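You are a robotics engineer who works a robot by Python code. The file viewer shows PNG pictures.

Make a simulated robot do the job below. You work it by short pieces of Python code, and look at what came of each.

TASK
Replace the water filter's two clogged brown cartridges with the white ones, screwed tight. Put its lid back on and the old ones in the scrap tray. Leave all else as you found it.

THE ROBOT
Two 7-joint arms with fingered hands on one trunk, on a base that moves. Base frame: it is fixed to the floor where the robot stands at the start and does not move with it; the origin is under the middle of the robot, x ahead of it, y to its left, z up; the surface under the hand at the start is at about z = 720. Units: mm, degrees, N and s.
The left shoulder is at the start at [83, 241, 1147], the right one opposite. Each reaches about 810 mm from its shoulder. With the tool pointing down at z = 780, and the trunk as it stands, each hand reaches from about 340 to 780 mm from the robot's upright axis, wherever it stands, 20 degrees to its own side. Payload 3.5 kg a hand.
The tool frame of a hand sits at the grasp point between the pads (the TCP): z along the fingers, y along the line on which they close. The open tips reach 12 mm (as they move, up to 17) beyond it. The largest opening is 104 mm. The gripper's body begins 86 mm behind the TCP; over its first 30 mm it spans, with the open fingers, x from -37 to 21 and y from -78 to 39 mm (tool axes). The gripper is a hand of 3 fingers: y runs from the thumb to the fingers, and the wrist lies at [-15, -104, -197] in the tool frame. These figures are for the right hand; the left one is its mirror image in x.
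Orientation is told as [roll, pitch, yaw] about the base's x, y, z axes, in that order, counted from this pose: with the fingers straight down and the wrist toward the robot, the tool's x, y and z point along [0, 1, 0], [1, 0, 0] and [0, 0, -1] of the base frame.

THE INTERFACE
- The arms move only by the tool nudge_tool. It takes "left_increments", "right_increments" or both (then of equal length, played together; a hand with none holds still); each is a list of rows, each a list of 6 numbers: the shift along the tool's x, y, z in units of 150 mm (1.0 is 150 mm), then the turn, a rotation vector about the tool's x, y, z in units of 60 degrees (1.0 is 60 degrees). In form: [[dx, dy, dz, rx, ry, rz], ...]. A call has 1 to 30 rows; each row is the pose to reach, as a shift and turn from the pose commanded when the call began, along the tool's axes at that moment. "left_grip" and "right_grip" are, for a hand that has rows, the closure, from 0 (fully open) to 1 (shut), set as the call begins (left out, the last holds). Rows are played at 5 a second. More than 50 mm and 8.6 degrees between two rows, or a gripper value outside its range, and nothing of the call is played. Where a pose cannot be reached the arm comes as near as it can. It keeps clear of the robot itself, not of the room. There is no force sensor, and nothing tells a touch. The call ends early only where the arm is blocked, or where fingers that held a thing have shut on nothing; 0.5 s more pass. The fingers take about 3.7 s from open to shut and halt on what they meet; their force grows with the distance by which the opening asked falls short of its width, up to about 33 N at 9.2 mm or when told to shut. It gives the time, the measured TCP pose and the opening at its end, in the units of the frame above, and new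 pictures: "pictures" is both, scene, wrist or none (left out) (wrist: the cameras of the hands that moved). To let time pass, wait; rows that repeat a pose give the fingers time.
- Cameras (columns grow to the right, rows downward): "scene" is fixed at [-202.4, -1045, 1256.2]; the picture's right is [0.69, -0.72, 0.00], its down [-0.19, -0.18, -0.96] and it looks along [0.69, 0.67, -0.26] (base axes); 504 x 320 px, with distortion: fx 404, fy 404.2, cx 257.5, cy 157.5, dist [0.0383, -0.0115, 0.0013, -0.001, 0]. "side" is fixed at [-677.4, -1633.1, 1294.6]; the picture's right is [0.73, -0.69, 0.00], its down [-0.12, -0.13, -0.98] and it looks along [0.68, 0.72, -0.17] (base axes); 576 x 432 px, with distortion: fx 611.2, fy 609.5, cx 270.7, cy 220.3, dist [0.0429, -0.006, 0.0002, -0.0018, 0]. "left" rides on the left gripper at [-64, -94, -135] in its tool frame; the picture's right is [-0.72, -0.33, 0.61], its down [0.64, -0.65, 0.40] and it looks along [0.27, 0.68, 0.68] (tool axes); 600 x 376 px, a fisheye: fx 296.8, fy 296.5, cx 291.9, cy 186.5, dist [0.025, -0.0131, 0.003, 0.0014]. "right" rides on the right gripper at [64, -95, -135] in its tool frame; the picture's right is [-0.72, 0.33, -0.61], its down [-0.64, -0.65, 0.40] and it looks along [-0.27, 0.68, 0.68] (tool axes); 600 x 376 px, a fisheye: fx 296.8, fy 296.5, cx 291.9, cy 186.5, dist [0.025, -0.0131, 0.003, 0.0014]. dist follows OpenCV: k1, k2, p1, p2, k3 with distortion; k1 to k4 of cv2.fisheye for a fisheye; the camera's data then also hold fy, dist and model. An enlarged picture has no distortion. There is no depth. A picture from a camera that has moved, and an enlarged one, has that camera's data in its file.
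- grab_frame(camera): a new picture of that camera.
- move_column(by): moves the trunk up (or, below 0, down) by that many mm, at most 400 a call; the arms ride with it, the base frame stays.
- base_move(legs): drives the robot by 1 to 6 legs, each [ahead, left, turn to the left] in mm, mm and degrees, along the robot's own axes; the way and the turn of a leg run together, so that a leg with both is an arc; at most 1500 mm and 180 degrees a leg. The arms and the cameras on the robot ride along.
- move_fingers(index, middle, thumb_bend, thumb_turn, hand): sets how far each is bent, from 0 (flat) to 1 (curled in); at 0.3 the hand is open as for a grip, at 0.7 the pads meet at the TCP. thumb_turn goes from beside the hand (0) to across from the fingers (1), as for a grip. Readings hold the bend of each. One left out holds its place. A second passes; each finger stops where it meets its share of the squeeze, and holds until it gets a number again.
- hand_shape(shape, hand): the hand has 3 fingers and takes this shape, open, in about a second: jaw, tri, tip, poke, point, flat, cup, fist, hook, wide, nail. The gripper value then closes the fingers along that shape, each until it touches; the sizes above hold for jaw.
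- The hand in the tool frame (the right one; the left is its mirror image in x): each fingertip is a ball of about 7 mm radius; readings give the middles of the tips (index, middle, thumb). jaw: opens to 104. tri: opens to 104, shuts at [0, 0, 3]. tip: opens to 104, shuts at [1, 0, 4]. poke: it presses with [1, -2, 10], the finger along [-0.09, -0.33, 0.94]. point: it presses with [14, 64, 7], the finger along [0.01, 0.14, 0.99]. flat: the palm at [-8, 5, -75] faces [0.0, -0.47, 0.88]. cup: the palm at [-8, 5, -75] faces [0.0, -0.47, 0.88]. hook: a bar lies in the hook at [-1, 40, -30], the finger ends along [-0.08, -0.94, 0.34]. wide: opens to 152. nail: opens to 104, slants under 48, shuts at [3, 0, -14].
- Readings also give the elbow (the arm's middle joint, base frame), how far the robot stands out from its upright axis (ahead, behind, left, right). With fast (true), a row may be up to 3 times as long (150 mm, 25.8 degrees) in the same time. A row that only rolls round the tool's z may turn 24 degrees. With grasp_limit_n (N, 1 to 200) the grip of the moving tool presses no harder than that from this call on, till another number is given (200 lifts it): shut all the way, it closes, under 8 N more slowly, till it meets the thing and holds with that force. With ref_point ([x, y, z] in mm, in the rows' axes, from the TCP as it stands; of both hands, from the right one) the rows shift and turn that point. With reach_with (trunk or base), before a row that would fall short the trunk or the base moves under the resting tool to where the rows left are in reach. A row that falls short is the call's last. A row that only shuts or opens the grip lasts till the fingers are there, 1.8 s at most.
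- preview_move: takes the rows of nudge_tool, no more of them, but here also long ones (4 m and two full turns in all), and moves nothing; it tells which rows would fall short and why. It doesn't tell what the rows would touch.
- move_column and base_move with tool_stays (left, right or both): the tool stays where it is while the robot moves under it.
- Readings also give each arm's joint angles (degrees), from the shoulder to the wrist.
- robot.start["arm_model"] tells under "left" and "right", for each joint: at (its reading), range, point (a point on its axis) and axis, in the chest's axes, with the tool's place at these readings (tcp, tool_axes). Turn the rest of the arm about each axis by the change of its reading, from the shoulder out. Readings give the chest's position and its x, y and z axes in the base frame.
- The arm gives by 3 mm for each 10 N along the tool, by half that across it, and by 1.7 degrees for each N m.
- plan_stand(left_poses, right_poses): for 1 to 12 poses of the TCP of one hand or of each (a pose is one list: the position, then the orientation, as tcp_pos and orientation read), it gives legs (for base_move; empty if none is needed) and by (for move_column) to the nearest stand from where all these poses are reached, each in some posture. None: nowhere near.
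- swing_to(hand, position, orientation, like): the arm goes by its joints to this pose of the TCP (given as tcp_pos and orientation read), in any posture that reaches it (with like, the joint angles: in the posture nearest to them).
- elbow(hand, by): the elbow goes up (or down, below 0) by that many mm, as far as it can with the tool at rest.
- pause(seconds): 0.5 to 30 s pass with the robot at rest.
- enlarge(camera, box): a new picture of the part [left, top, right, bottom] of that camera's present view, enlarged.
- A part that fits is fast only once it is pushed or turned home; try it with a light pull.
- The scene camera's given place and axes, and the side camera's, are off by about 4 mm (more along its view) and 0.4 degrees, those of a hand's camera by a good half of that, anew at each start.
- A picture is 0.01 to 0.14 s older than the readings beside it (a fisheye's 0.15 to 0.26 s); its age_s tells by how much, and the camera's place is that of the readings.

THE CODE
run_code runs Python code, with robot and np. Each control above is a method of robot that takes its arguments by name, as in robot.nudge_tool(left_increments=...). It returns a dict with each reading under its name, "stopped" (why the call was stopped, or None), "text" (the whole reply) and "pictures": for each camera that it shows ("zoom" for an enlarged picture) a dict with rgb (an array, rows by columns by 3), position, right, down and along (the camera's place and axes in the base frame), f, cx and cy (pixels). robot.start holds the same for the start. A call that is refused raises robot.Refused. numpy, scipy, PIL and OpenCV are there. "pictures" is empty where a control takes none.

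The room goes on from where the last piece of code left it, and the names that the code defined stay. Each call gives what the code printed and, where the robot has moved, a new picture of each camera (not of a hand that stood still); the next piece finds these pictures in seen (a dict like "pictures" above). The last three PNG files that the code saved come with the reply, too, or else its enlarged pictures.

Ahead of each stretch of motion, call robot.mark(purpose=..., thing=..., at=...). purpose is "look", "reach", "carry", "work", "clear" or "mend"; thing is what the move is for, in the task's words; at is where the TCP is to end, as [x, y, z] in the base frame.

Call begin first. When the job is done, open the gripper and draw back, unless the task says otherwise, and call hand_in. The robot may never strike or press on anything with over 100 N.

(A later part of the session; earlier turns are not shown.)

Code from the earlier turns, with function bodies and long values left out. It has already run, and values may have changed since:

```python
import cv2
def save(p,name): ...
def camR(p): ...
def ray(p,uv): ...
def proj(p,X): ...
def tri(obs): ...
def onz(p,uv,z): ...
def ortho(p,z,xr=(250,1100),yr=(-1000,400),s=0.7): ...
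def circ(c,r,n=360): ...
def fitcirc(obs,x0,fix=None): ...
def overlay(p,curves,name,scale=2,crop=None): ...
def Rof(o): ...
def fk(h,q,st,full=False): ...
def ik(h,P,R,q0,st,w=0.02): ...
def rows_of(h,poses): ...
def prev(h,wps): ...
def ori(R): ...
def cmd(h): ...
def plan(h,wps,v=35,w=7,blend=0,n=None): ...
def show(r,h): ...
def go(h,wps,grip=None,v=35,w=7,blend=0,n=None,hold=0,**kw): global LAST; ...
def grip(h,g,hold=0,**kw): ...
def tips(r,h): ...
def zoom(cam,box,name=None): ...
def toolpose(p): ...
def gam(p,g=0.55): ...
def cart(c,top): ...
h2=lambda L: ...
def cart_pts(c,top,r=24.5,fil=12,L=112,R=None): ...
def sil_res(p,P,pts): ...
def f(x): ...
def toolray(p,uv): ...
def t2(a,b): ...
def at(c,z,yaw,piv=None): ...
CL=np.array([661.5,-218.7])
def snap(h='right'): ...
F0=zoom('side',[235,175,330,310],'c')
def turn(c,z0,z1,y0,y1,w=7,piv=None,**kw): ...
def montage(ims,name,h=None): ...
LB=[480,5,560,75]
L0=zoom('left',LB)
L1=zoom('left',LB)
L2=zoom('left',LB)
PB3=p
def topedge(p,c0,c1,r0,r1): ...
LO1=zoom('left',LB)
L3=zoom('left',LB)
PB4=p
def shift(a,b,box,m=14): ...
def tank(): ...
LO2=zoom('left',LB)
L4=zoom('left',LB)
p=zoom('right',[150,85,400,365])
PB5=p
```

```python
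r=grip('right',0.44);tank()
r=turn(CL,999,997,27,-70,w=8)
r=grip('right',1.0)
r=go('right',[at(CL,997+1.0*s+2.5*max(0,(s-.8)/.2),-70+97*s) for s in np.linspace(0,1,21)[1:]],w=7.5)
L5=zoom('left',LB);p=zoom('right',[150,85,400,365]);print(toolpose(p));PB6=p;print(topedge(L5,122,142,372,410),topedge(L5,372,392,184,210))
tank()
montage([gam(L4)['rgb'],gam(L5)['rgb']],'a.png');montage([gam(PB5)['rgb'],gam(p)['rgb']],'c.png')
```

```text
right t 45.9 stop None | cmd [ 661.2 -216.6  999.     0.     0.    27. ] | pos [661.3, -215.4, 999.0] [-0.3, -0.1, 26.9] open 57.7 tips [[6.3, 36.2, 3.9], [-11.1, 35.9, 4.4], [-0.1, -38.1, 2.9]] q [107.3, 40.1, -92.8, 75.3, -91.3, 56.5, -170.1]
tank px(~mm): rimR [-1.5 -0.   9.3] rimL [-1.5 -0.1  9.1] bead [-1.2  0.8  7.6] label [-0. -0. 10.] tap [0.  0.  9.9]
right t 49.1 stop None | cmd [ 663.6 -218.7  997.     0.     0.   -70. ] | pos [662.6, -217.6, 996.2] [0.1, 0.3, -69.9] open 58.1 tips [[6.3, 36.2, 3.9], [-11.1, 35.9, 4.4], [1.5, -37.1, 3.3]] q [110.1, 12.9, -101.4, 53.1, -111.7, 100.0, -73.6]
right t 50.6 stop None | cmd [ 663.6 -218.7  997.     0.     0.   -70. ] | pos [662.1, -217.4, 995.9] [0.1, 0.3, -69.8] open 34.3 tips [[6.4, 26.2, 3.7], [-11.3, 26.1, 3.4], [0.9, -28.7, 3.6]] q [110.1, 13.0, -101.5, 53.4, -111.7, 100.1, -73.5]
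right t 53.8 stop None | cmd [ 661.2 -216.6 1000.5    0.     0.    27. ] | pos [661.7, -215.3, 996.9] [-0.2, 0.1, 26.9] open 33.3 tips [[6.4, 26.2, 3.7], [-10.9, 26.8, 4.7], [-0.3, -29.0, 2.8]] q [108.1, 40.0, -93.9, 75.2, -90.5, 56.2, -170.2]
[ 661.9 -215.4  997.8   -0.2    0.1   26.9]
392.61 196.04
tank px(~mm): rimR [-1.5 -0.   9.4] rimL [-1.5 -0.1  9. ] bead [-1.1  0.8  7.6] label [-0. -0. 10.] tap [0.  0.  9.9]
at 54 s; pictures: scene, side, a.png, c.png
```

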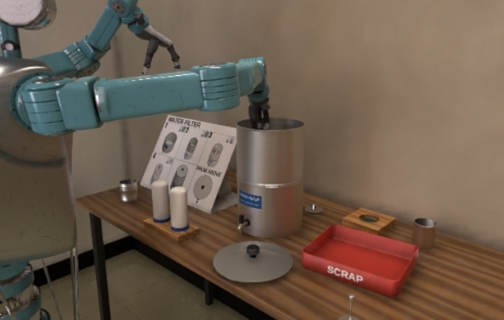

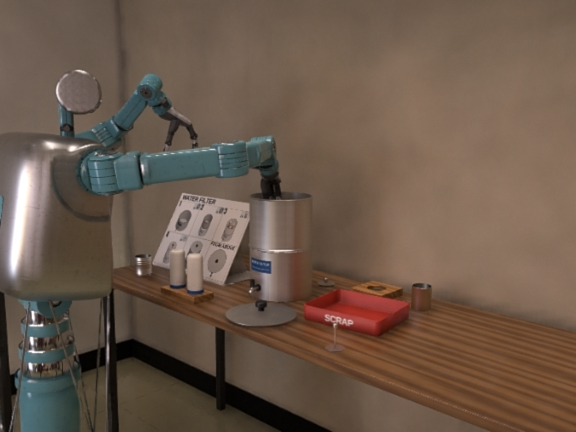

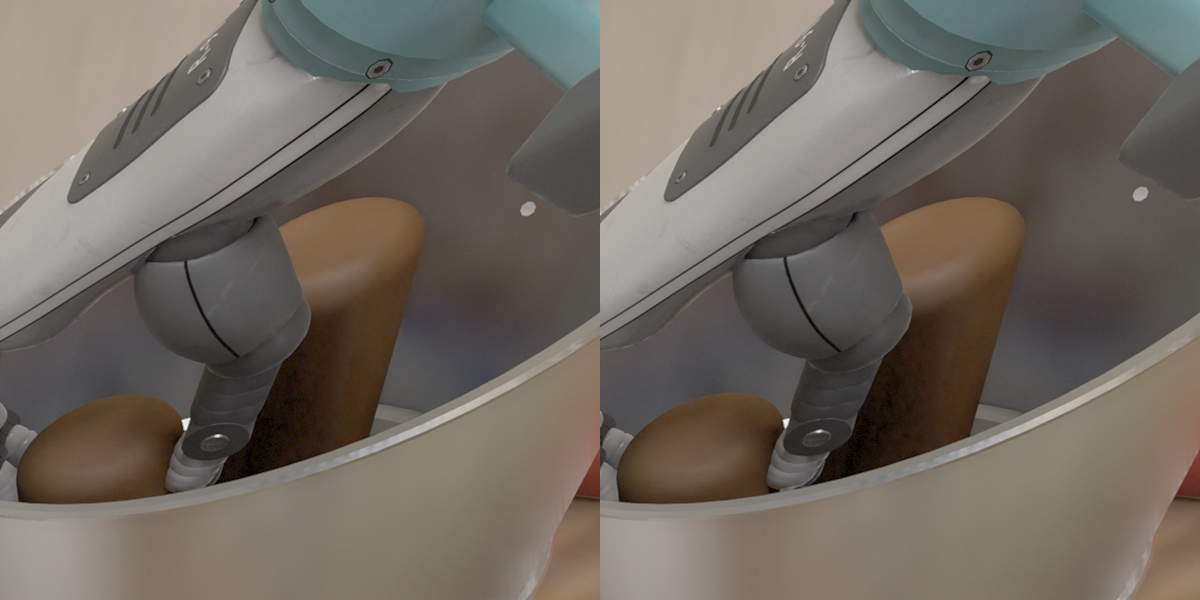

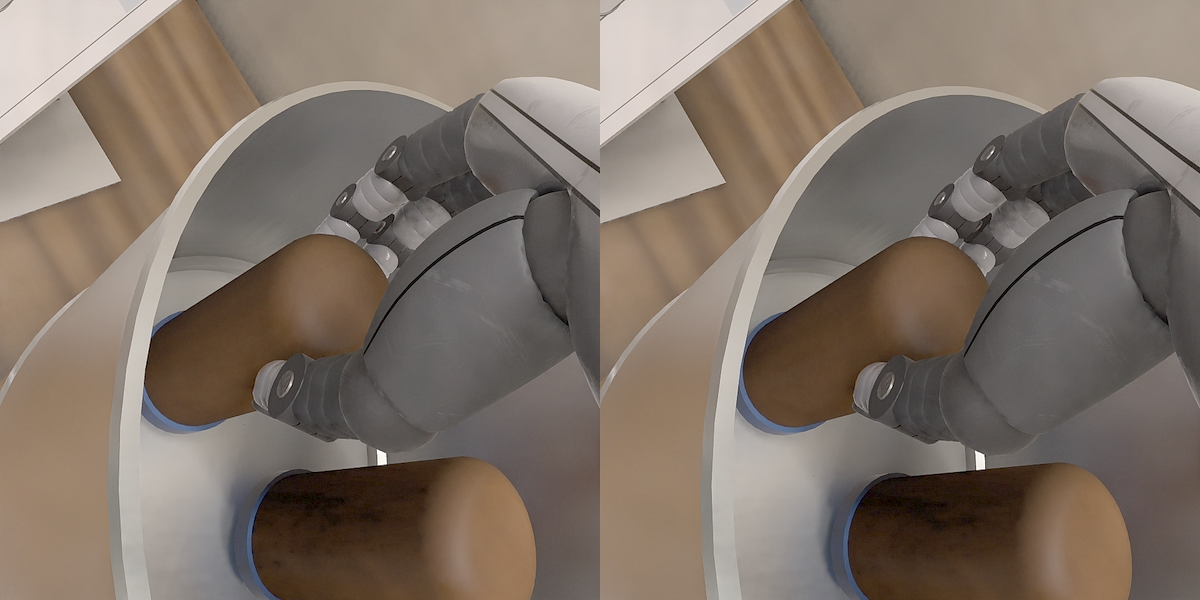

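```python
CL=np.array([661.3,-218.0])
def unstroke(c,z,y0,y1):
    grip('right',0.44)
    turn(c,cmd('right')[2],z,y1,y0,w=8)
    grip('right',1.0)
    return go('right',[at(c,z+1.0*s+2.5*max(0,(s-.8)/.2),y0+(y1-y0)*s) for s in np.linspace(0,1,21)[1:]],w=7.5)
r=unstroke(CL,997.5,-70,27)
L6=zoom('left',LB);p=zoom('right',[150,85,400,365]);print(toolpose(p));PB7=p;print(topedge(L6,122,142,370,410),topedge(L6,372,392,184,210))
tank()
montage([gam(L5)['rgb'],gam(L6)['rgb']],'a.png');montage([gam(PB6)['rgb'],gam(p)['rgb']],'c.png')
```

```text
right t 55.2 stop None | cmd [ 661.2 -216.6 1000.5    0.     0.    27. ] | pos [661.7, -215.8, 999.2] [-0.3, 0.0, 26.9] open 59.0 tips [[5.9, 35.8, 3.9], [-10.3, 36.0, 3.9], [0.4, -38.2, 2.8]] q [108.2, 39.9, -93.8, 75.2, -90.5, 56.4, -170.1]
right t 58.4 stop None | cmd [ 663.4 -218.   997.5    0.     0.   -70. ] | pos [662.5, -216.9, 997.0] [0.1, 0.2, -69.8] open 59.1 tips [[5.9, 35.8, 3.9], [-10.3, 36.0, 3.9], [-0.1, -36.8, 2.9]] q [110.9, 12.7, -102.8, 53.5, -110.5, 99.7, -73.2]
right t 59.9 stop None | cmd [ 663.4 -218.   997.5    0.     0.   -70. ] | pos [662.6, -216.7, 996.9] [0.1, -0.1, -69.8] open 35.6 tips [[6.7, 25.7, 4.7], [-10.9, 25.8, 3.2], [-0.1, -27.8, 2.8]] q [110.9, 12.7, -102.9, 53.6, -110.6, 99.7, -73.2]
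right t 62.9 stop None | cmd [ 661.  -215.9 1001.     0.     0.    27. ] | pos [661.0, -216.1, 996.6] [-0.1, 0.0, 26.9] open 34.8 tips [[6.7, 25.7, 4.7], [-10.9, 25.8, 3.2], [1.8, -28.2, 2.9]] q [108.6, 40.0, -95.0, 75.3, -89.9, 55.7, -170.1]
[ 661.3 -215.4  997.9   -0.2    0.1   26.9]
392.61 197.74
tank px(~mm): rimR [-1.7 -0.1  9.2] rimL [-1.8 -0.2  9.3] bead [-1.2  0.9  6.7] label [-0. -0. 10.] tap [0.  0.  9.9]
at 63 s; pictures: scene, side, a.png, c.png
```

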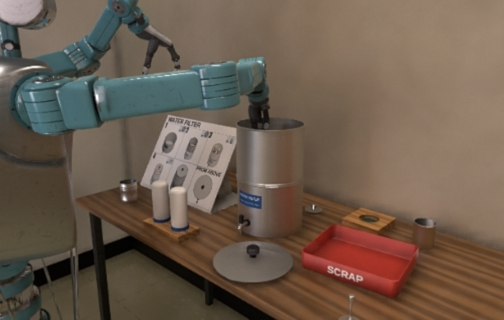

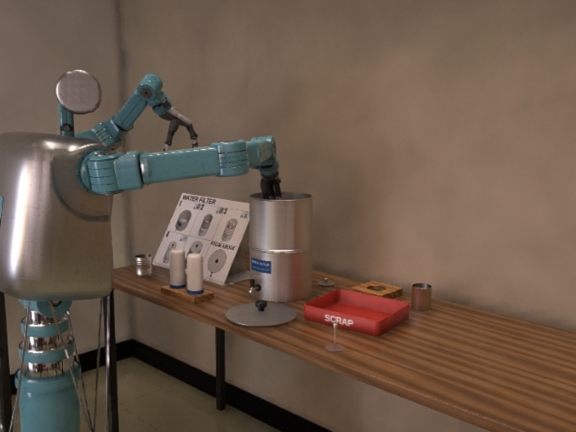

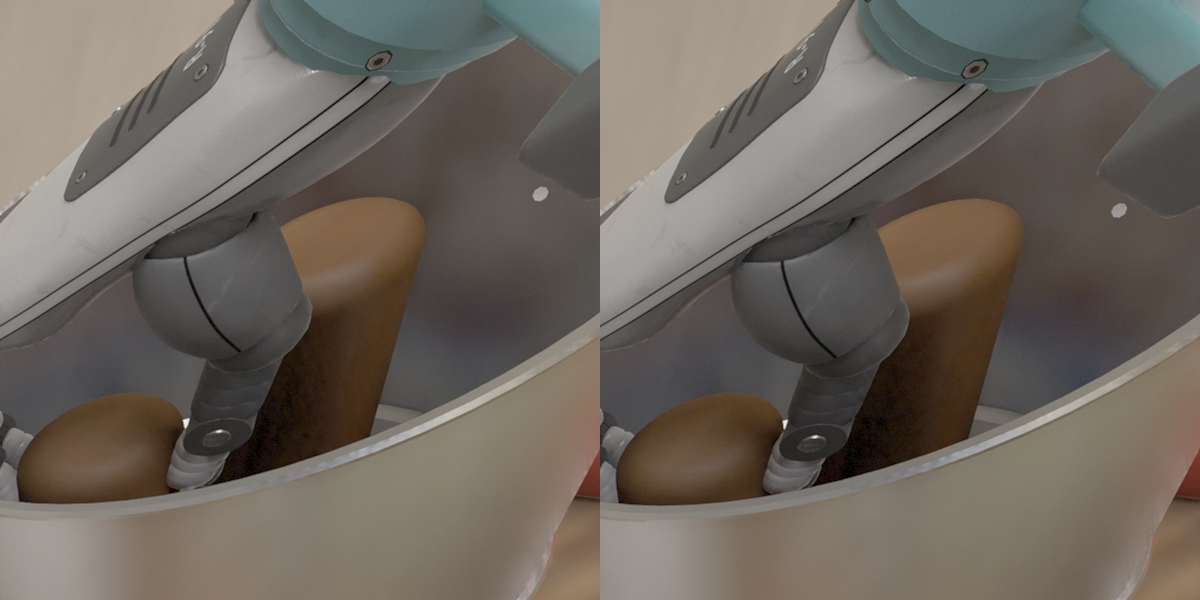

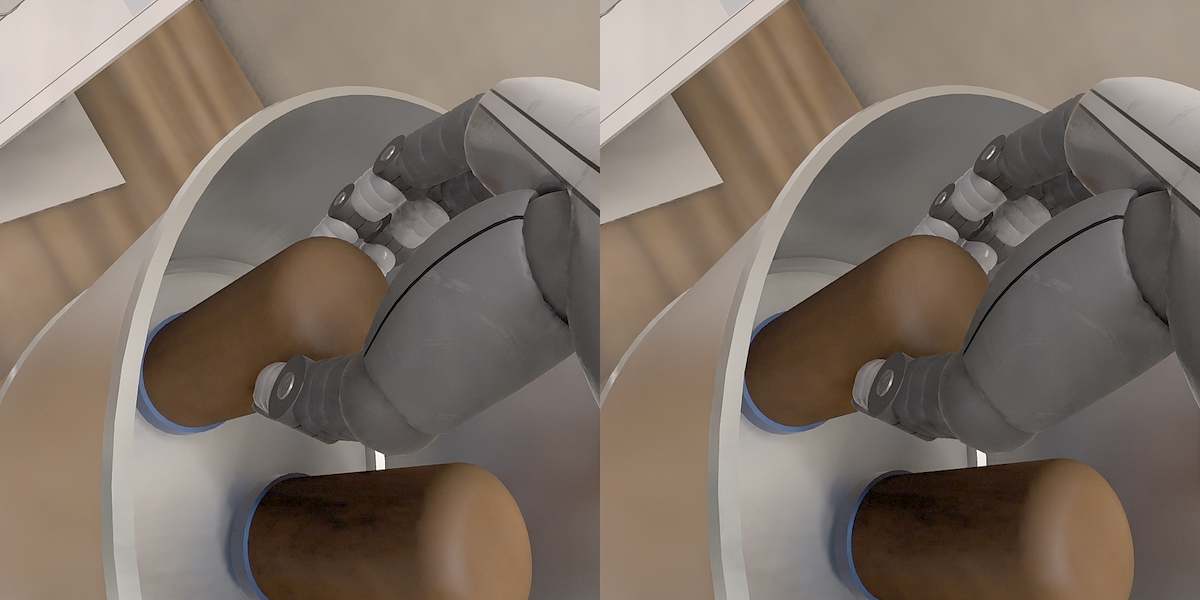

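```python
def edge_v(p,c,r0,r1,w=6):
    im=cv2.GaussianBlur(p['rgb'].astype(float),(0,0),1.0)[...,2];col=im[r0:r1,c-w:c+w].mean(1);g=np.abs(np.gradient(col));i=g[1:-1].argmax()+1
    return r0+i+(g[i-1]-g[i+1])/(2*(g[i-1]-2*g[i]+g[i+1]))
for nm in 'L0 L1 L2 LO1 L3 LO2 L4 L5 L6'.split():
    L=globals()[nm];a=topedge(L,122,142,372,410);b=edge_v(L,115,492,508,3);c=topedge(L,372,392,184,210)
    print(nm,round(a,1),round(b,1),round(b-a,1),round(b-c,1),shift(L0,L,(250,440,330,490),8),shift(L0,L,(480,330,580,400),8),L['position'])
def enh(p):
    im=p['rgb'][225:440,135:400].astype(np.float32)[...,0];d=cv2.GaussianBlur(im,(0,0),1.5)/(cv2.GaussianBlur(im,(0,0),10)+1)
    return cv2.cvtColor(np.clip(128+(d-1)*900,0,255).astype(np.uint8),cv2.COLOR_GRAY2RGB)
montage([enh(x) for x in (PB3,PB4,PB5,PB6,PB7)],'a.png',300)
p=zoom('right',[180,235,290,376]);save(gam(p),'b.png')
```

```text
L0 396.0 496.5 100.6 306.4 [-0.  0. 10.] [-0. -0. 10.] [ 427.3    6.1 1314.3]
L1 395.6 496.4 100.8 305.5 [-0.6  0.1  9.9] [ 1.  -1.   9.9] [ 427.2    6.3 1314.3]
L2 394.4 497.0 102.6 305.3 [ 0.5 -0.1  9.9] [-2.1  0.9  9.3] [ 427.     5.9 1314.4]
LO1 393.6 496.3 102.7 305.3 [ 6.1 -2.   9. ] [ 1.3 -0.8  9.6] [ 427.1    6.2 1314.4]
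L3 394.2 498.3 104.0 304.3 [-1.   1.   9.8] [-7.1  3.   9.1] [ 426.4    7.8 1315. ]
LO2 393.5 497.4 104.0 303.8 [ 2.  -1.   9.5] [-5.9  1.   9.3] [ 426.3    8.3 1314.4]
L4 394.7 501.0 106.4 304.9 [-4.6  5.1  9.9] [-5.   5.   9.3] [ 427.7    6.8 1315.9]
L5 392.6 500.9 108.3 304.8 [-4.9  5.   9.9] [-4.9  5.   9.2] [ 427.7    6.7 1315.9]
L6 392.6 502.4 109.8 304.7 [0.1 5.  9.8] [-6.1  6.9  9.2] [ 427.8    6.6 1315.8]
at 63 s; pictures: a.png, b.png
```

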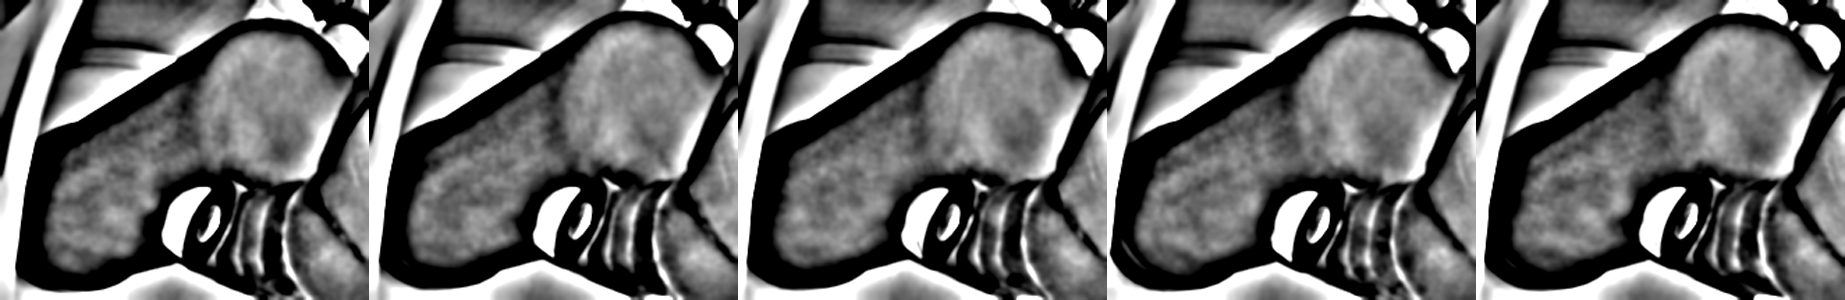

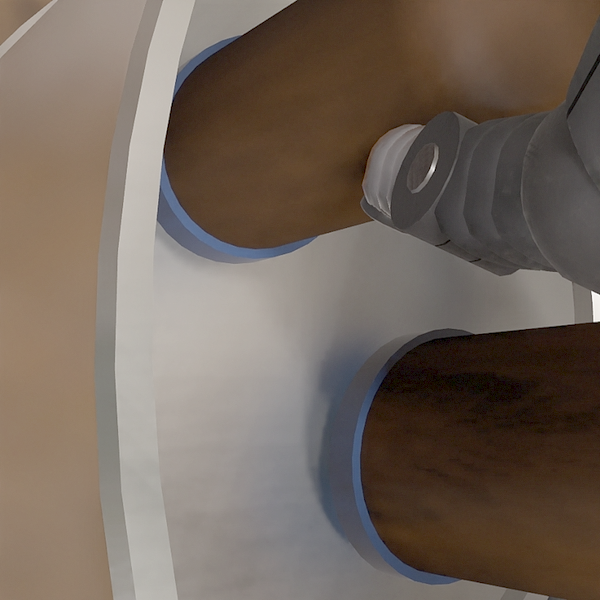

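```python
def riseL():
    L=zoom('left',LB);a=topedge(L,122,142,365,410);b=edge_v(L,115,494,510,3);print('top',a,'rim',round(b,1),'diff',round(b-a,1));return L
r=unstroke(CL,998.5,-70,27)
L7=riseL();p=zoom('right',[150,85,400,365]);print(toolpose(p));PB8=p
tank()
montage([gam(L6)['rgb'],gam(L7)['rgb']],'a.png');montage([gam(PB7)['rgb'],gam(p)['rgb']],'c.png')
```

```text
right t 64.3 stop None | cmd [ 661.  -215.9 1001.     0.     0.    27. ] | pos [660.1, -214.4, 1000.7] [-0.1, 0.1, 26.8] open 60.0 tips [[6.1, 35.9, 3.8], [-12.3, 37.3, 3.7], [-0.2, -37.9, 3.5]] q [108.8, 39.9, -94.8, 75.2, -89.9, 55.9, -170.0]
right t 67.5 stop None | cmd [ 663.4 -218.   998.5    0.     0.   -70. ] | pos [662.6, -217.9, 997.9] [0.1, 0.0, -70.0] open 59.6 tips [[6.1, 35.9, 3.8], [-12.3, 37.3, 3.7], [-0.1, -37.9, 2.4]] q [111.3, 12.6, -103.9, 53.4, -109.6, 99.3, -73.0]
right t 69.0 stop None | cmd [ 663.4 -218.   998.5    0.     0.   -70. ] | pos [662.9, -217.4, 997.7] [0.1, 0.1, -69.8] open 35.4 tips [[6.8, 26.1, 3.5], [-11.3, 25.8, 3.7], [1.0, -28.9, 2.8]] q [111.3, 12.6, -103.9, 53.5, -109.6, 99.2, -73.1]
right t 72.4 stop None | cmd [ 661.  -215.9 1002.     0.     0.    27. ] | pos [660.1, -215.0, 999.2] [0.0, 0.1, 27.2] open 35.0 tips [[6.8, 26.1, 3.5], [-11.3, 25.8, 3.7], [1.0, -28.9, 2.8]] q [107.6, 40.0, -93.2, 75.2, -90.6, 56.4, -170.6]
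top 390.48 rim 502.2 diff 111.7
[ 661.  -215.2  999.4    0.1   -0.    27.1]
tank px(~mm): rimR [-1.9 -0.1  9.5] rimL [-1.8 -0.2  9.2] bead [-1.1  0.9  6.7] label [-0. -0. 10.] tap [0.  0.  9.9]
at 72 s; pictures: scene, side, a.png, c.png
```

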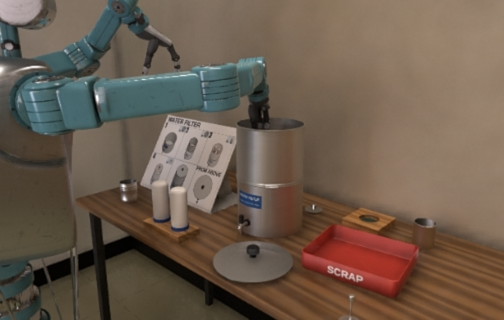

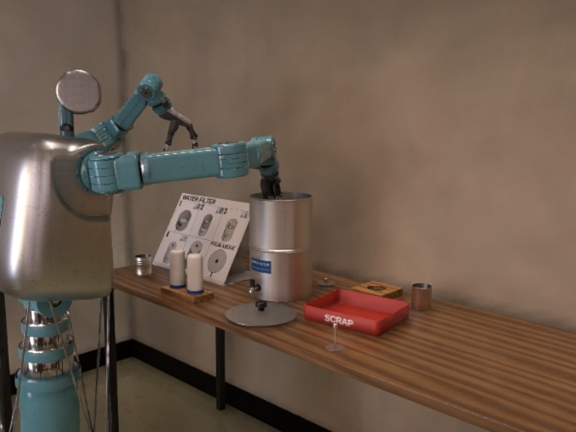

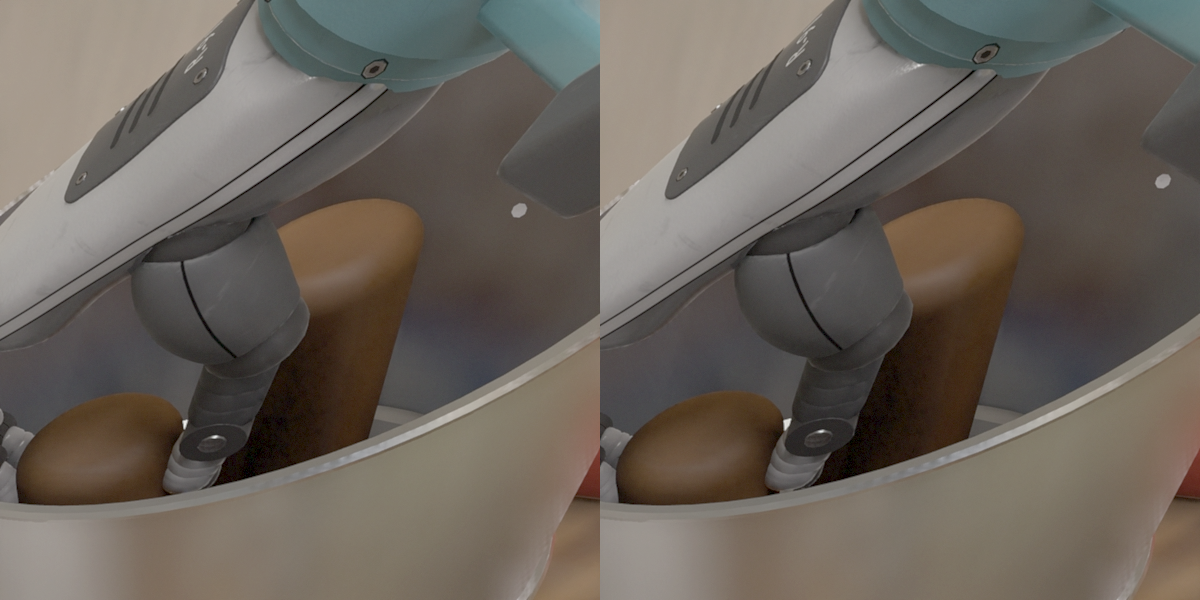

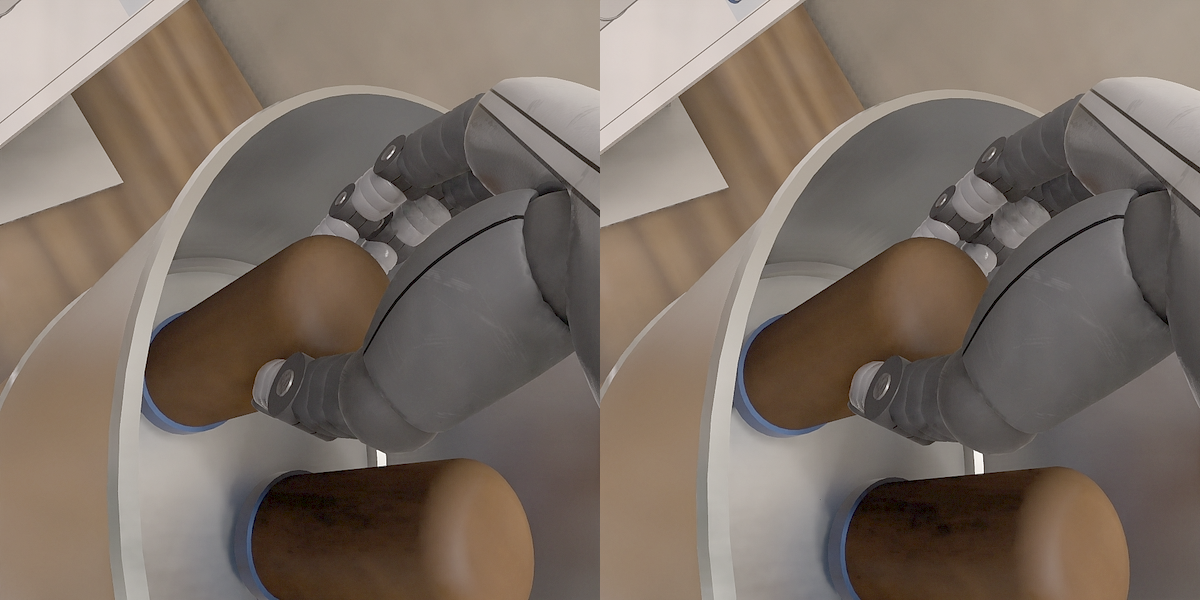

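```python
r=unstroke(CL,999,-70,27)
L8=riseL();p=zoom('right',[150,85,400,365]);print(toolpose(p));PB9=p
tank()
montage([gam(PB8)['rgb'],gam(p)['rgb']],'c.png')
```

```text
right t 73.6 stop None | cmd [ 661.  -215.9 1002.     0.     0.    27. ] | pos [661.5, -214.7, 1001.6] [0.0, -0.2, 27.3] open 58.6 tips [[6.1, 35.3, 3.0], [-11.3, 36.2, 3.9], [-0.1, -38.0, 2.7]] q [107.8, 40.0, -93.1, 75.1, -90.5, 56.6, -170.6]
right t 76.9 stop None | cmd [ 663.4 -218.   999.     0.     0.   -70. ] | pos [662.5, -217.7, 997.1] [-0.3, -0.1, -70.2] open 59.0 tips [[6.1, 35.3, 3.0], [-11.3, 36.2, 3.9], [-0.2, -37.0, 2.9]] q [111.8, 12.4, -104.6, 53.4, -108.9, 99.4, -73.0]
right t 78.5 stop None | cmd [ 663.4 -218.   999.     0.     0.   -70. ] | pos [662.6, -218.1, 997.1] [-0.2, 0.0, -70.1] open 34.4 tips [[6.0, 26.2, 4.5], [-12.4, 26.3, 4.7], [-0.8, -29.3, 2.9]] q [111.8, 12.5, -104.5, 53.4, -108.9, 99.3, -73.1]
right t 81.8 stop None | cmd [ 661.  -215.9 1002.5    0.     0.    27. ] | pos [661.2, -214.9, 998.5] [-0.1, 0.0, 27.3] open 34.4 tips [[6.0, 26.2, 4.5], [-12.4, 26.3, 4.7], [-0.8, -29.3, 2.9]] q [108.7, 40.0, -94.5, 75.1, -89.6, 56.1, -170.7]
top 388.47 rim 502.1 diff 113.6
[ 659.8 -214.3  998.6    0.     0.1   27.1]
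tank px(~mm): rimR [-1.9 -0.1  9.5] rimL [-1.8 -0.2  9.2] bead [-1.2  0.9  6.8] label [-0. -0. 10.] tap [0.  0.  9.9]
at 82 s; pictures: scene, side, c.png
```

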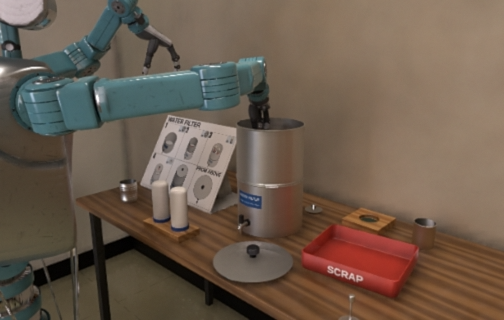

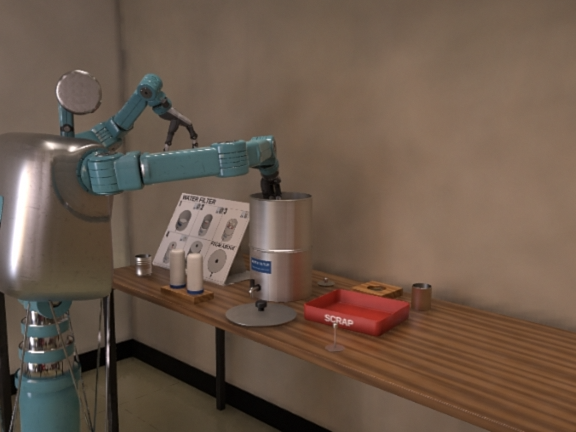

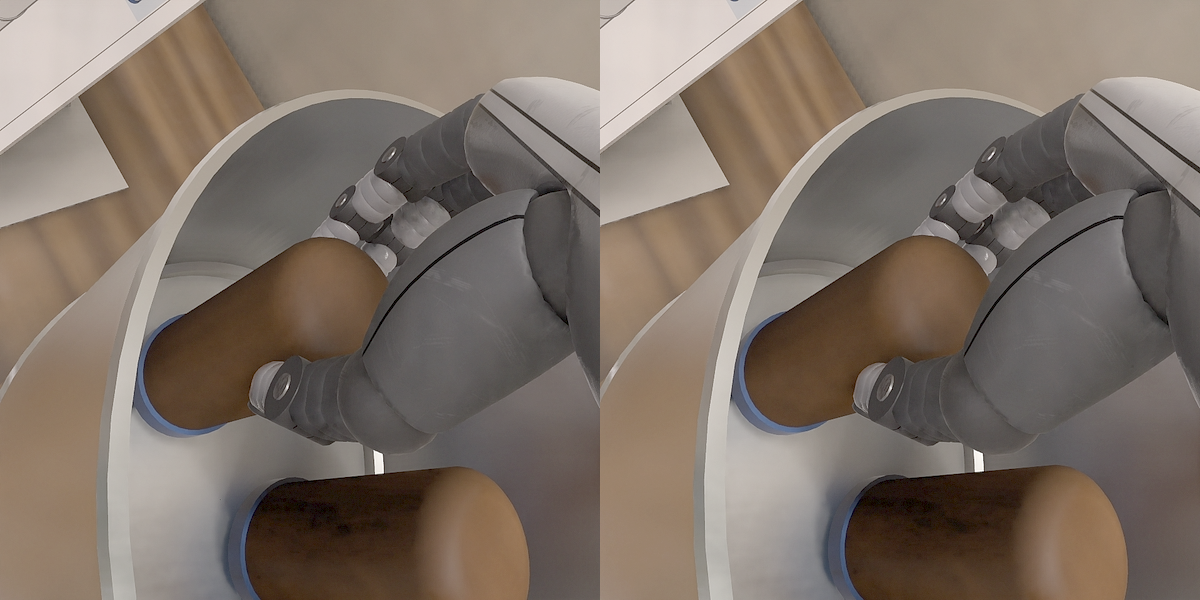

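```python
r=unstroke(CL,999.5,-70,27)
L9=riseL();p=zoom('right',[150,85,400,365]);print(toolpose(p));PB10=p
tank()
montage([gam(PB9)['rgb'],gam(p)['rgb']],'c.png')
```

```text
right t 83.2 stop None | cmd [ 661.  -215.9 1002.5    0.     0.    27. ] | pos [660.3, -213.5, 1001.6] [0.0, 0.1, 27.1] open 58.6 tips [[6.2, 36.8, 3.4], [-11.5, 36.3, 4.4], [0.3, -38.1, 3.4]] q [108.9, 39.9, -94.4, 75.0, -89.5, 56.3, -170.7]
right t 86.3 stop None | cmd [ 663.4 -218.   999.5    0.     0.   -70. ] | pos [663.7, -218.2, 998.1] [0.2, -0.1, -70.0] open 58.8 tips [[6.2, 36.8, 3.4], [-11.5, 36.3, 4.4], [-0.7, -37.1, 3.5]] q [112.1, 12.6, -105.0, 53.7, -108.5, 98.8, -72.8]
right t 87.9 stop None | cmd [ 663.4 -218.   999.5    0.     0.   -70. ] | pos [663.7, -218.3, 997.8] [0.2, -0.2, -69.7] open 34.5 tips [[5.4, 25.4, 3.8], [-11.3, 25.8, 4.0], [-0.2, -29.5, 3.1]] q [112.1, 12.6, -105.1, 53.9, -108.6, 98.8, -72.9]
right t 91.0 stop None | cmd [ 661.  -215.9 1003.     0.     0.    27. ] | pos [661.7, -215.2, 999.5] [-0.3, 0.0, 26.9] open 33.5 tips [[8.0, 25.7, 4.2], [-10.2, 26.2, 4.2], [-0.3, -28.7, 3.3]] q [109.2, 39.9, -95.9, 75.2, -89.5, 55.3, -170.0]
top 386.93 rim 502.3 diff 115.3
[ 660.9 -216.  1000.1   -0.3   -0.1   26.7]
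tank px(~mm): rimR [-1.9 -0.2  9.3] rimL [-1.8 -0.2  9.2] bead [-1.3  0.8  6.7] label [-0.1  0.  10. ] tap [0.  0.  9.9]
at 91 s; pictures: scene, side, c.png
```

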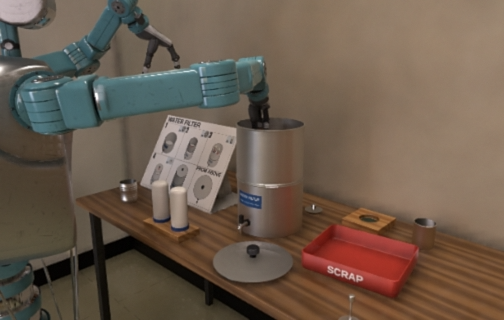

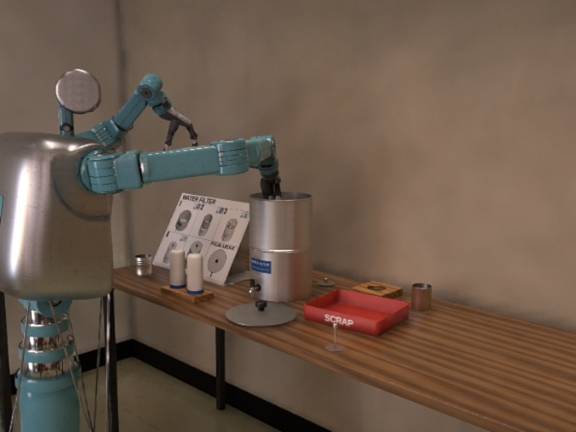

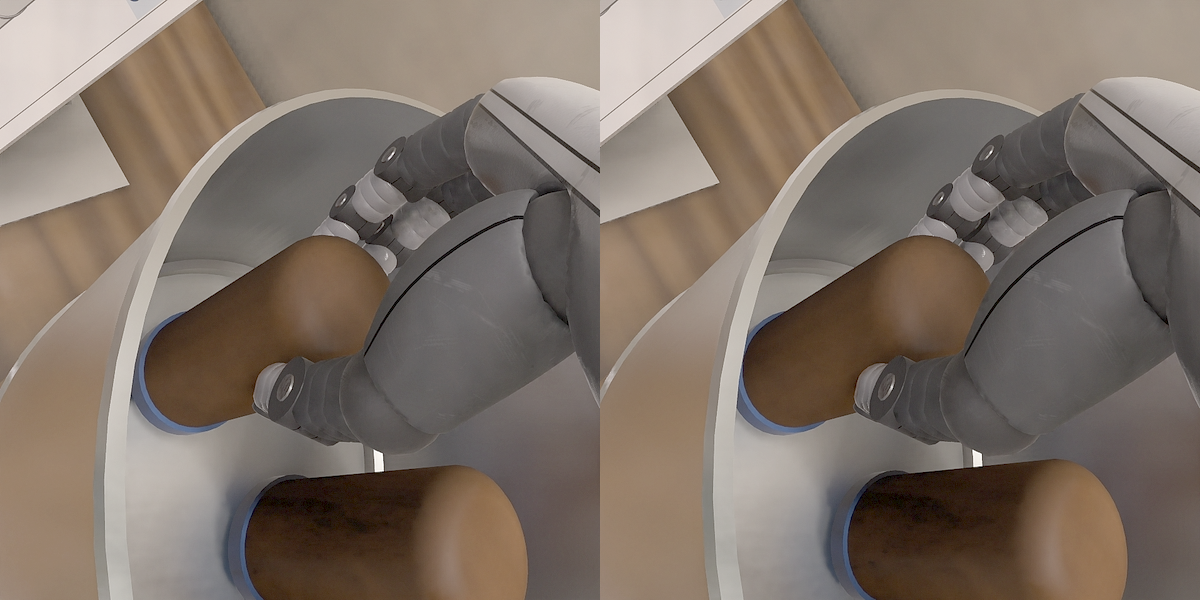

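```python
def riseL():
    L=zoom('left',LB);a=topedge(L,122,142,360,405);b=edge_v(L,115,494,510,3);print('top',a,'rim',round(b,1),'diff',round(b-a,1));return L,b-a
d0=115.3
for z in (1000.5,1001.3):
    r=unstroke(CL,z,-70,27)
    L,d=riseL();p=zoom('right',[150,85,400,365]);print(toolpose(p));tank()
    if not 1.3<d-d0<2.5: break
    d0=d
montage([gam(PB10)['rgb'],gam(p)['rgb']],'c.png');save(gam(zoom('right',[180,235,290,376])),'b.png')
```

```text
right t 92.3 stop None | cmd [ 661.  -215.9 1003.     0.     0.    27. ] | pos [659.5, -214.4, 1003.2] [-0.2, 0.0, 27.2] open 59.0 tips [[5.5, 35.3, 4.0], [-10.8, 35.6, 4.7], [0.2, -37.8, 3.6]] q [109.3, 39.7, -95.6, 74.9, -89.0, 55.5, -170.7]
right t 95.6 stop None | cmd [ 663.4 -218.  1000.5    0.     0.   -70. ] | pos [661.9, -216.3, 999.8] [0.1, 0.2, -69.8] open 59.5 tips [[5.5, 35.3, 4.0], [-10.8, 35.6, 4.7], [0.6, -37.3, 3.5]] q [113.4, 12.1, -107.5, 53.6, -105.9, 97.9, -72.6]
right t 97.2 stop None | cmd [ 663.4 -218.  1000.5    0.     0.   -70. ] | pos [662.1, -216.6, 999.5] [0.1, 0.2, -69.8] open 34.8 tips [[7.7, 25.8, 4.7], [-12.9, 27.4, 3.5], [1.1, -27.7, 3.3]] q [113.4, 12.2, -107.6, 53.6, -106.0, 97.9, -72.6]
right t 100.4 stop None | cmd [ 661.  -215.9 1004.     0.     0.    27. ] | pos [661.2, -214.2, 1001.0] [0.2, 0.2, 27.2] open 34.0 tips [[4.6, 25.9, 4.4], [-10.8, 27.3, 4.6], [0.3, -28.3, 3.2]] q [109.7, 39.8, -95.8, 74.8, -88.3, 55.6, -170.8]
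top 385.58 rim 502.1 diff 116.5
[ 660.8 -213.9 1001.7    0.2    0.1   27. ]
tank px(~mm): rimR [-1.9 -0.1  9.5] rimL [-1.7 -0.2  8.9] bead [-1.1  0.9  7.2] label [-0.1 -0.   9.9] tap [0.  0.  9.8]
at 100 s; pictures: scene, side, c.png, b.png
```

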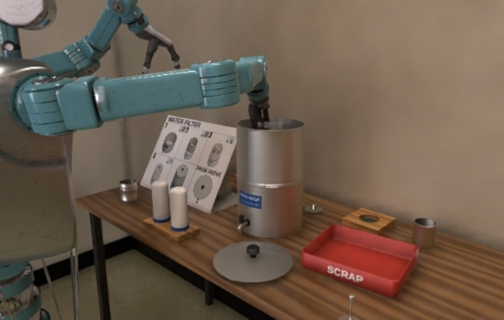

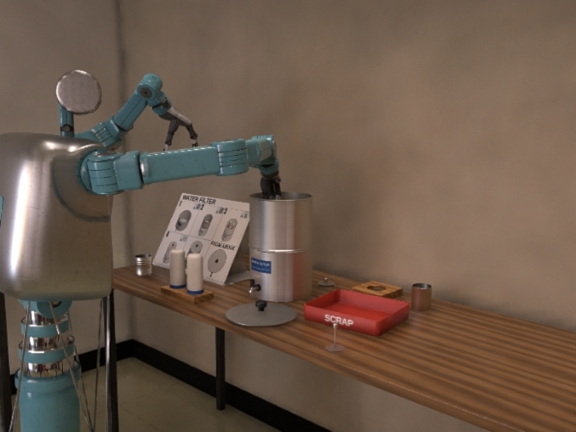

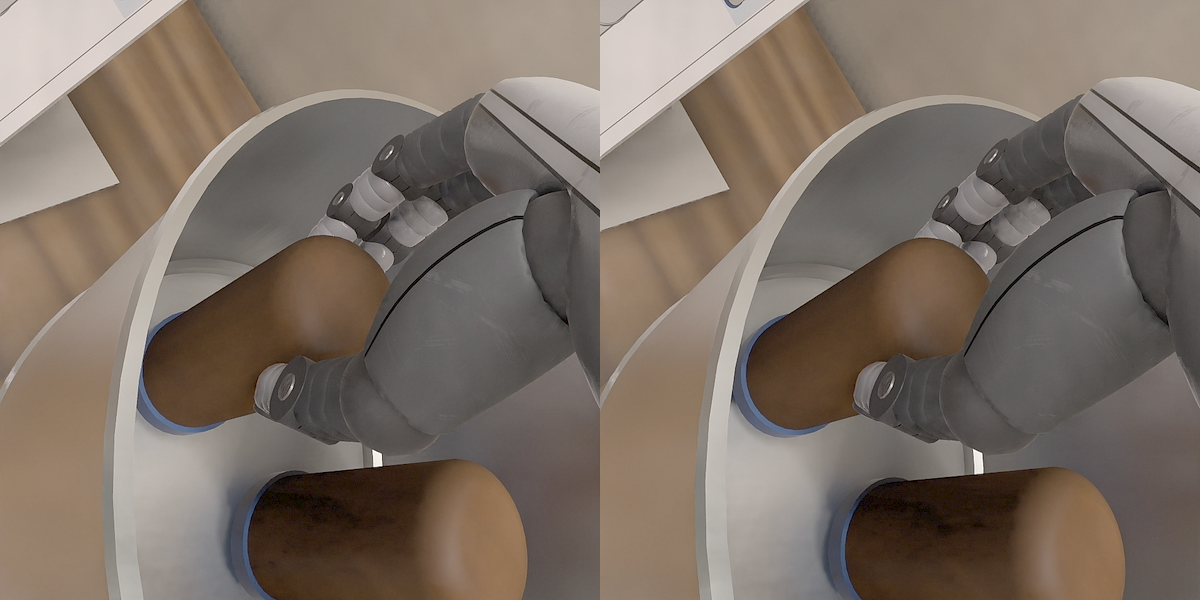

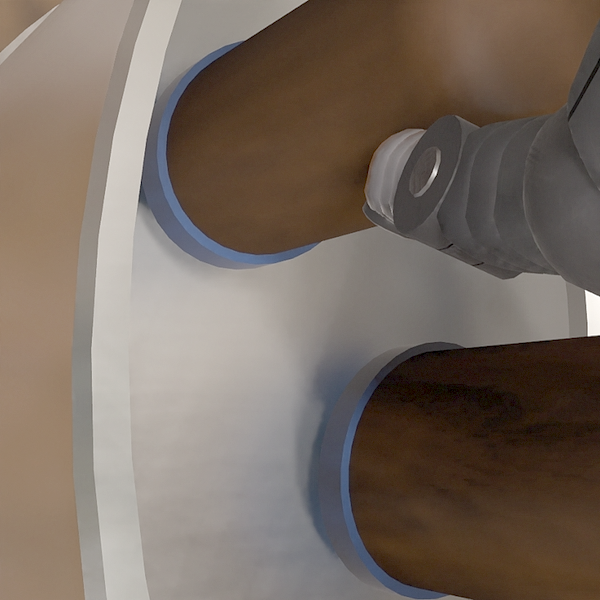

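```python
r=go('right',[at(CL,1008,27)],v=2)
L,d=riseL();p=zoom('right',[150,85,400,365]);print(toolpose(p));F=tank()
montage([gam(L)['rgb'],gam(p)['rgb'],F['rgb']],'c.png')
```

```text
right t 101.5 stop None | cmd [ 661.  -215.9 1008.     0.     0.    27. ] | pos [660.8, -215.3, 1002.2] [0.3, 0.2, 27.1] open 34.0 tips [[4.6, 25.9, 4.4], [-10.8, 27.3, 4.6], [-1.4, -27.9, 2.7]] q [109.9, 40.0, -95.7, 75.0, -88.4, 55.8, -170.6]
top 379.37 rim 493.2 diff 113.8
[ 660.2 -214.9 1003.     0.3    0.    26.8]
tank px(~mm): rimR [-0.3 -0.2  9.4] rimL [-0.4 -2.   9.3] bead [-1.   1.   6.9] label [-0.1 -0.  10. ] tap [0.  0.  9.9]
at 102 s; pictures: scene, side, c.png
```

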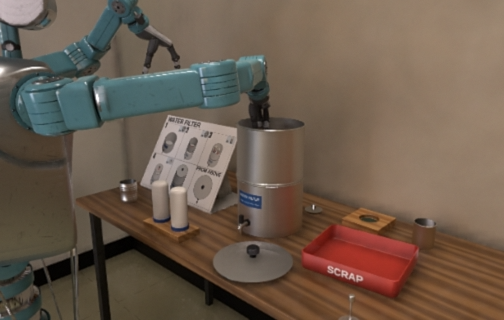

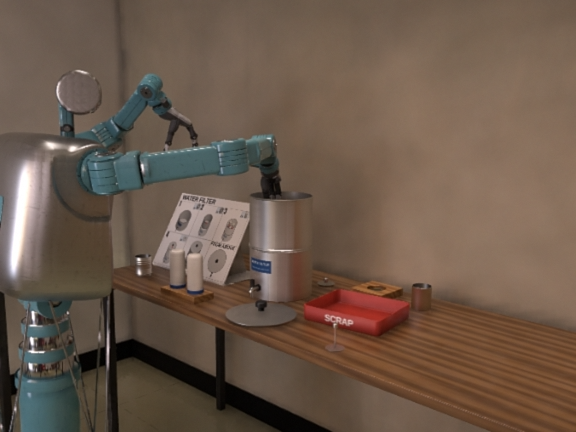

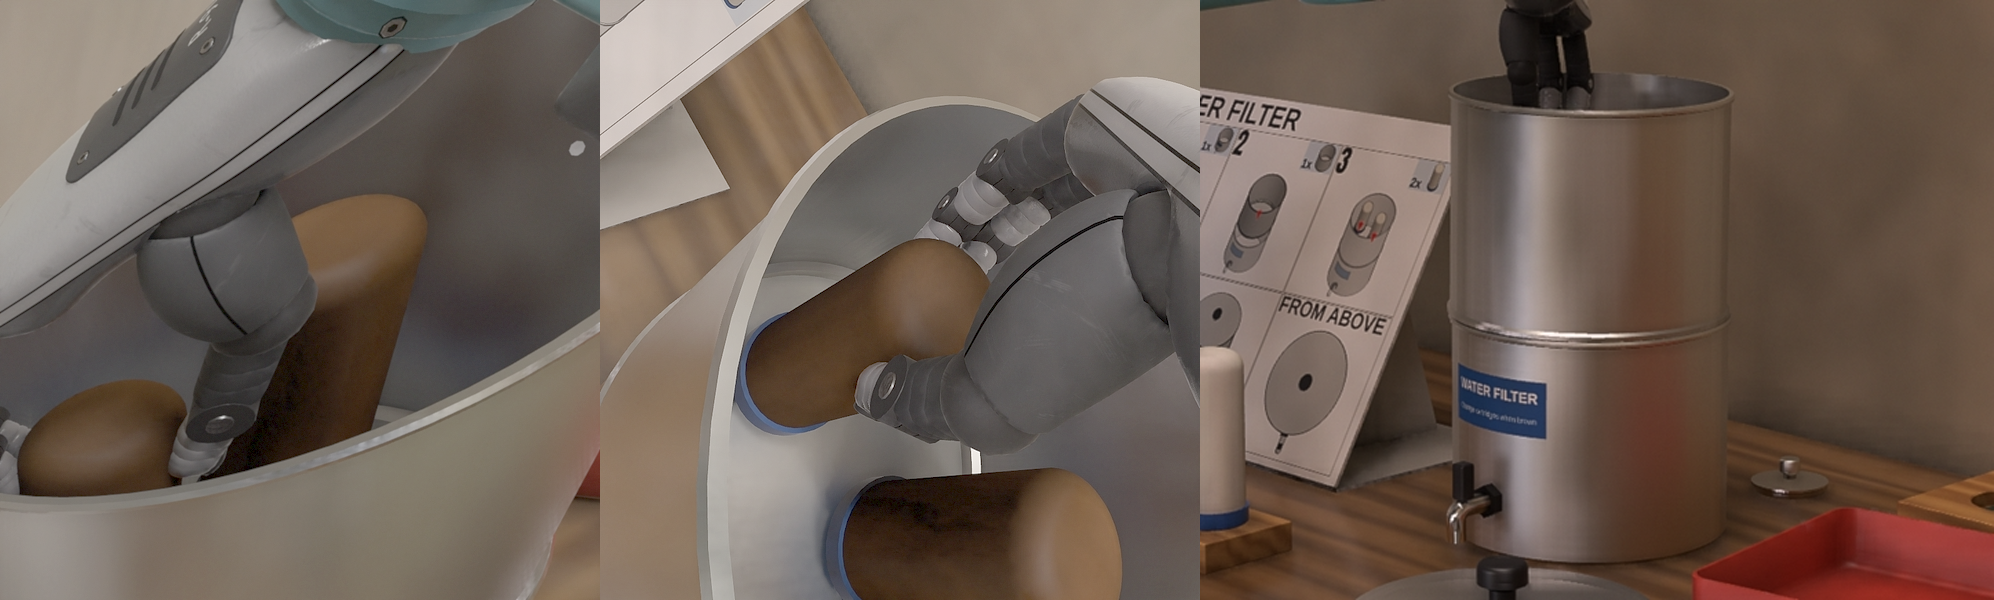

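```python
r=go('right',[at(CL,1002,27)],v=3)
r=unstroke(CL,1001.3,-70,27)
L,d=riseL();p=zoom('right',[150,85,400,365]);print(toolpose(p));F=tank()
montage([gam(L)['rgb'],gam(p)['rgb'],F['rgb']],'c.png')
```

```text
right t 102.4 stop None | cmd [ 661.  -215.9 1002.     0.     0.    27. ] | pos [660.4, -214.9, 1000.7] [0.2, -0.1, 27.1] open 34.0 tips [[4.6, 25.9, 4.4], [-10.8, 27.3, 4.6], [-1.4, -27.9, 2.7]] q [109.6, 40.0, -95.7, 75.1, -88.6, 55.4, -170.5]
right t 103.8 stop None | cmd [ 661.  -215.9 1002.     0.     0.    27. ] | pos [659.2, -216.2, 1001.1] [0.2, 0.0, 27.2] open 58.1 tips [[5.6, 36.4, 4.3], [-10.9, 37.3, 4.6], [0.0, -37.1, 3.7]] q [109.6, 40.0, -95.7, 75.1, -88.5, 55.6, -170.7]
right t 107.1 stop None | cmd [ 663.4 -218.  1001.3    0.     0.   -70. ] | pos [662.2, -215.3, 1001.5] [0.0, 0.2, -70.1] open 58.2 tips [[5.6, 36.4, 4.3], [-11.3, 36.6, 4.3], [0.0, -37.1, 3.7]] q [113.7, 11.8, -108.2, 53.0, -105.1, 97.7, -72.7]
right t 108.6 stop None | cmd [ 663.4 -218.  1001.3    0.     0.   -70. ] | pos [662.3, -215.4, 1001.5] [0.0, 0.2, -70.1] open 35.4 tips [[7.5, 25.9, 4.0], [-11.3, 26.8, 4.0], [0.4, -28.2, 2.7]] q [113.7, 11.9, -108.2, 53.1, -105.2, 97.7, -72.7]
right t 112.0 stop None | cmd [ 661.  -215.9 1004.8    0.     0.    27. ] | pos [661.1, -216.9, 1001.5] [0.0, -0.2, 27.2] open 34.4 tips [[6.8, 27.1, 3.5], [-11.1, 25.1, 4.2], [1.1, -28.1, 3.5]] q [110.1, 40.0, -96.4, 75.1, -88.2, 55.2, -170.8]
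top 383.43 rim 502.1 diff 118.7
[ 660.4 -215.5 1000.8    0.2   -0.1   27.1]
tank px(~mm): rimR [-1.6 -0.1  9.2] rimL [-1.6 -0.2  9.2] bead [-1.2  0.8  6.6] label [-0.1  0.  10. ] tap [-0.  -0.   9.9]
at 112 s; pictures: scene, side, c.png
```

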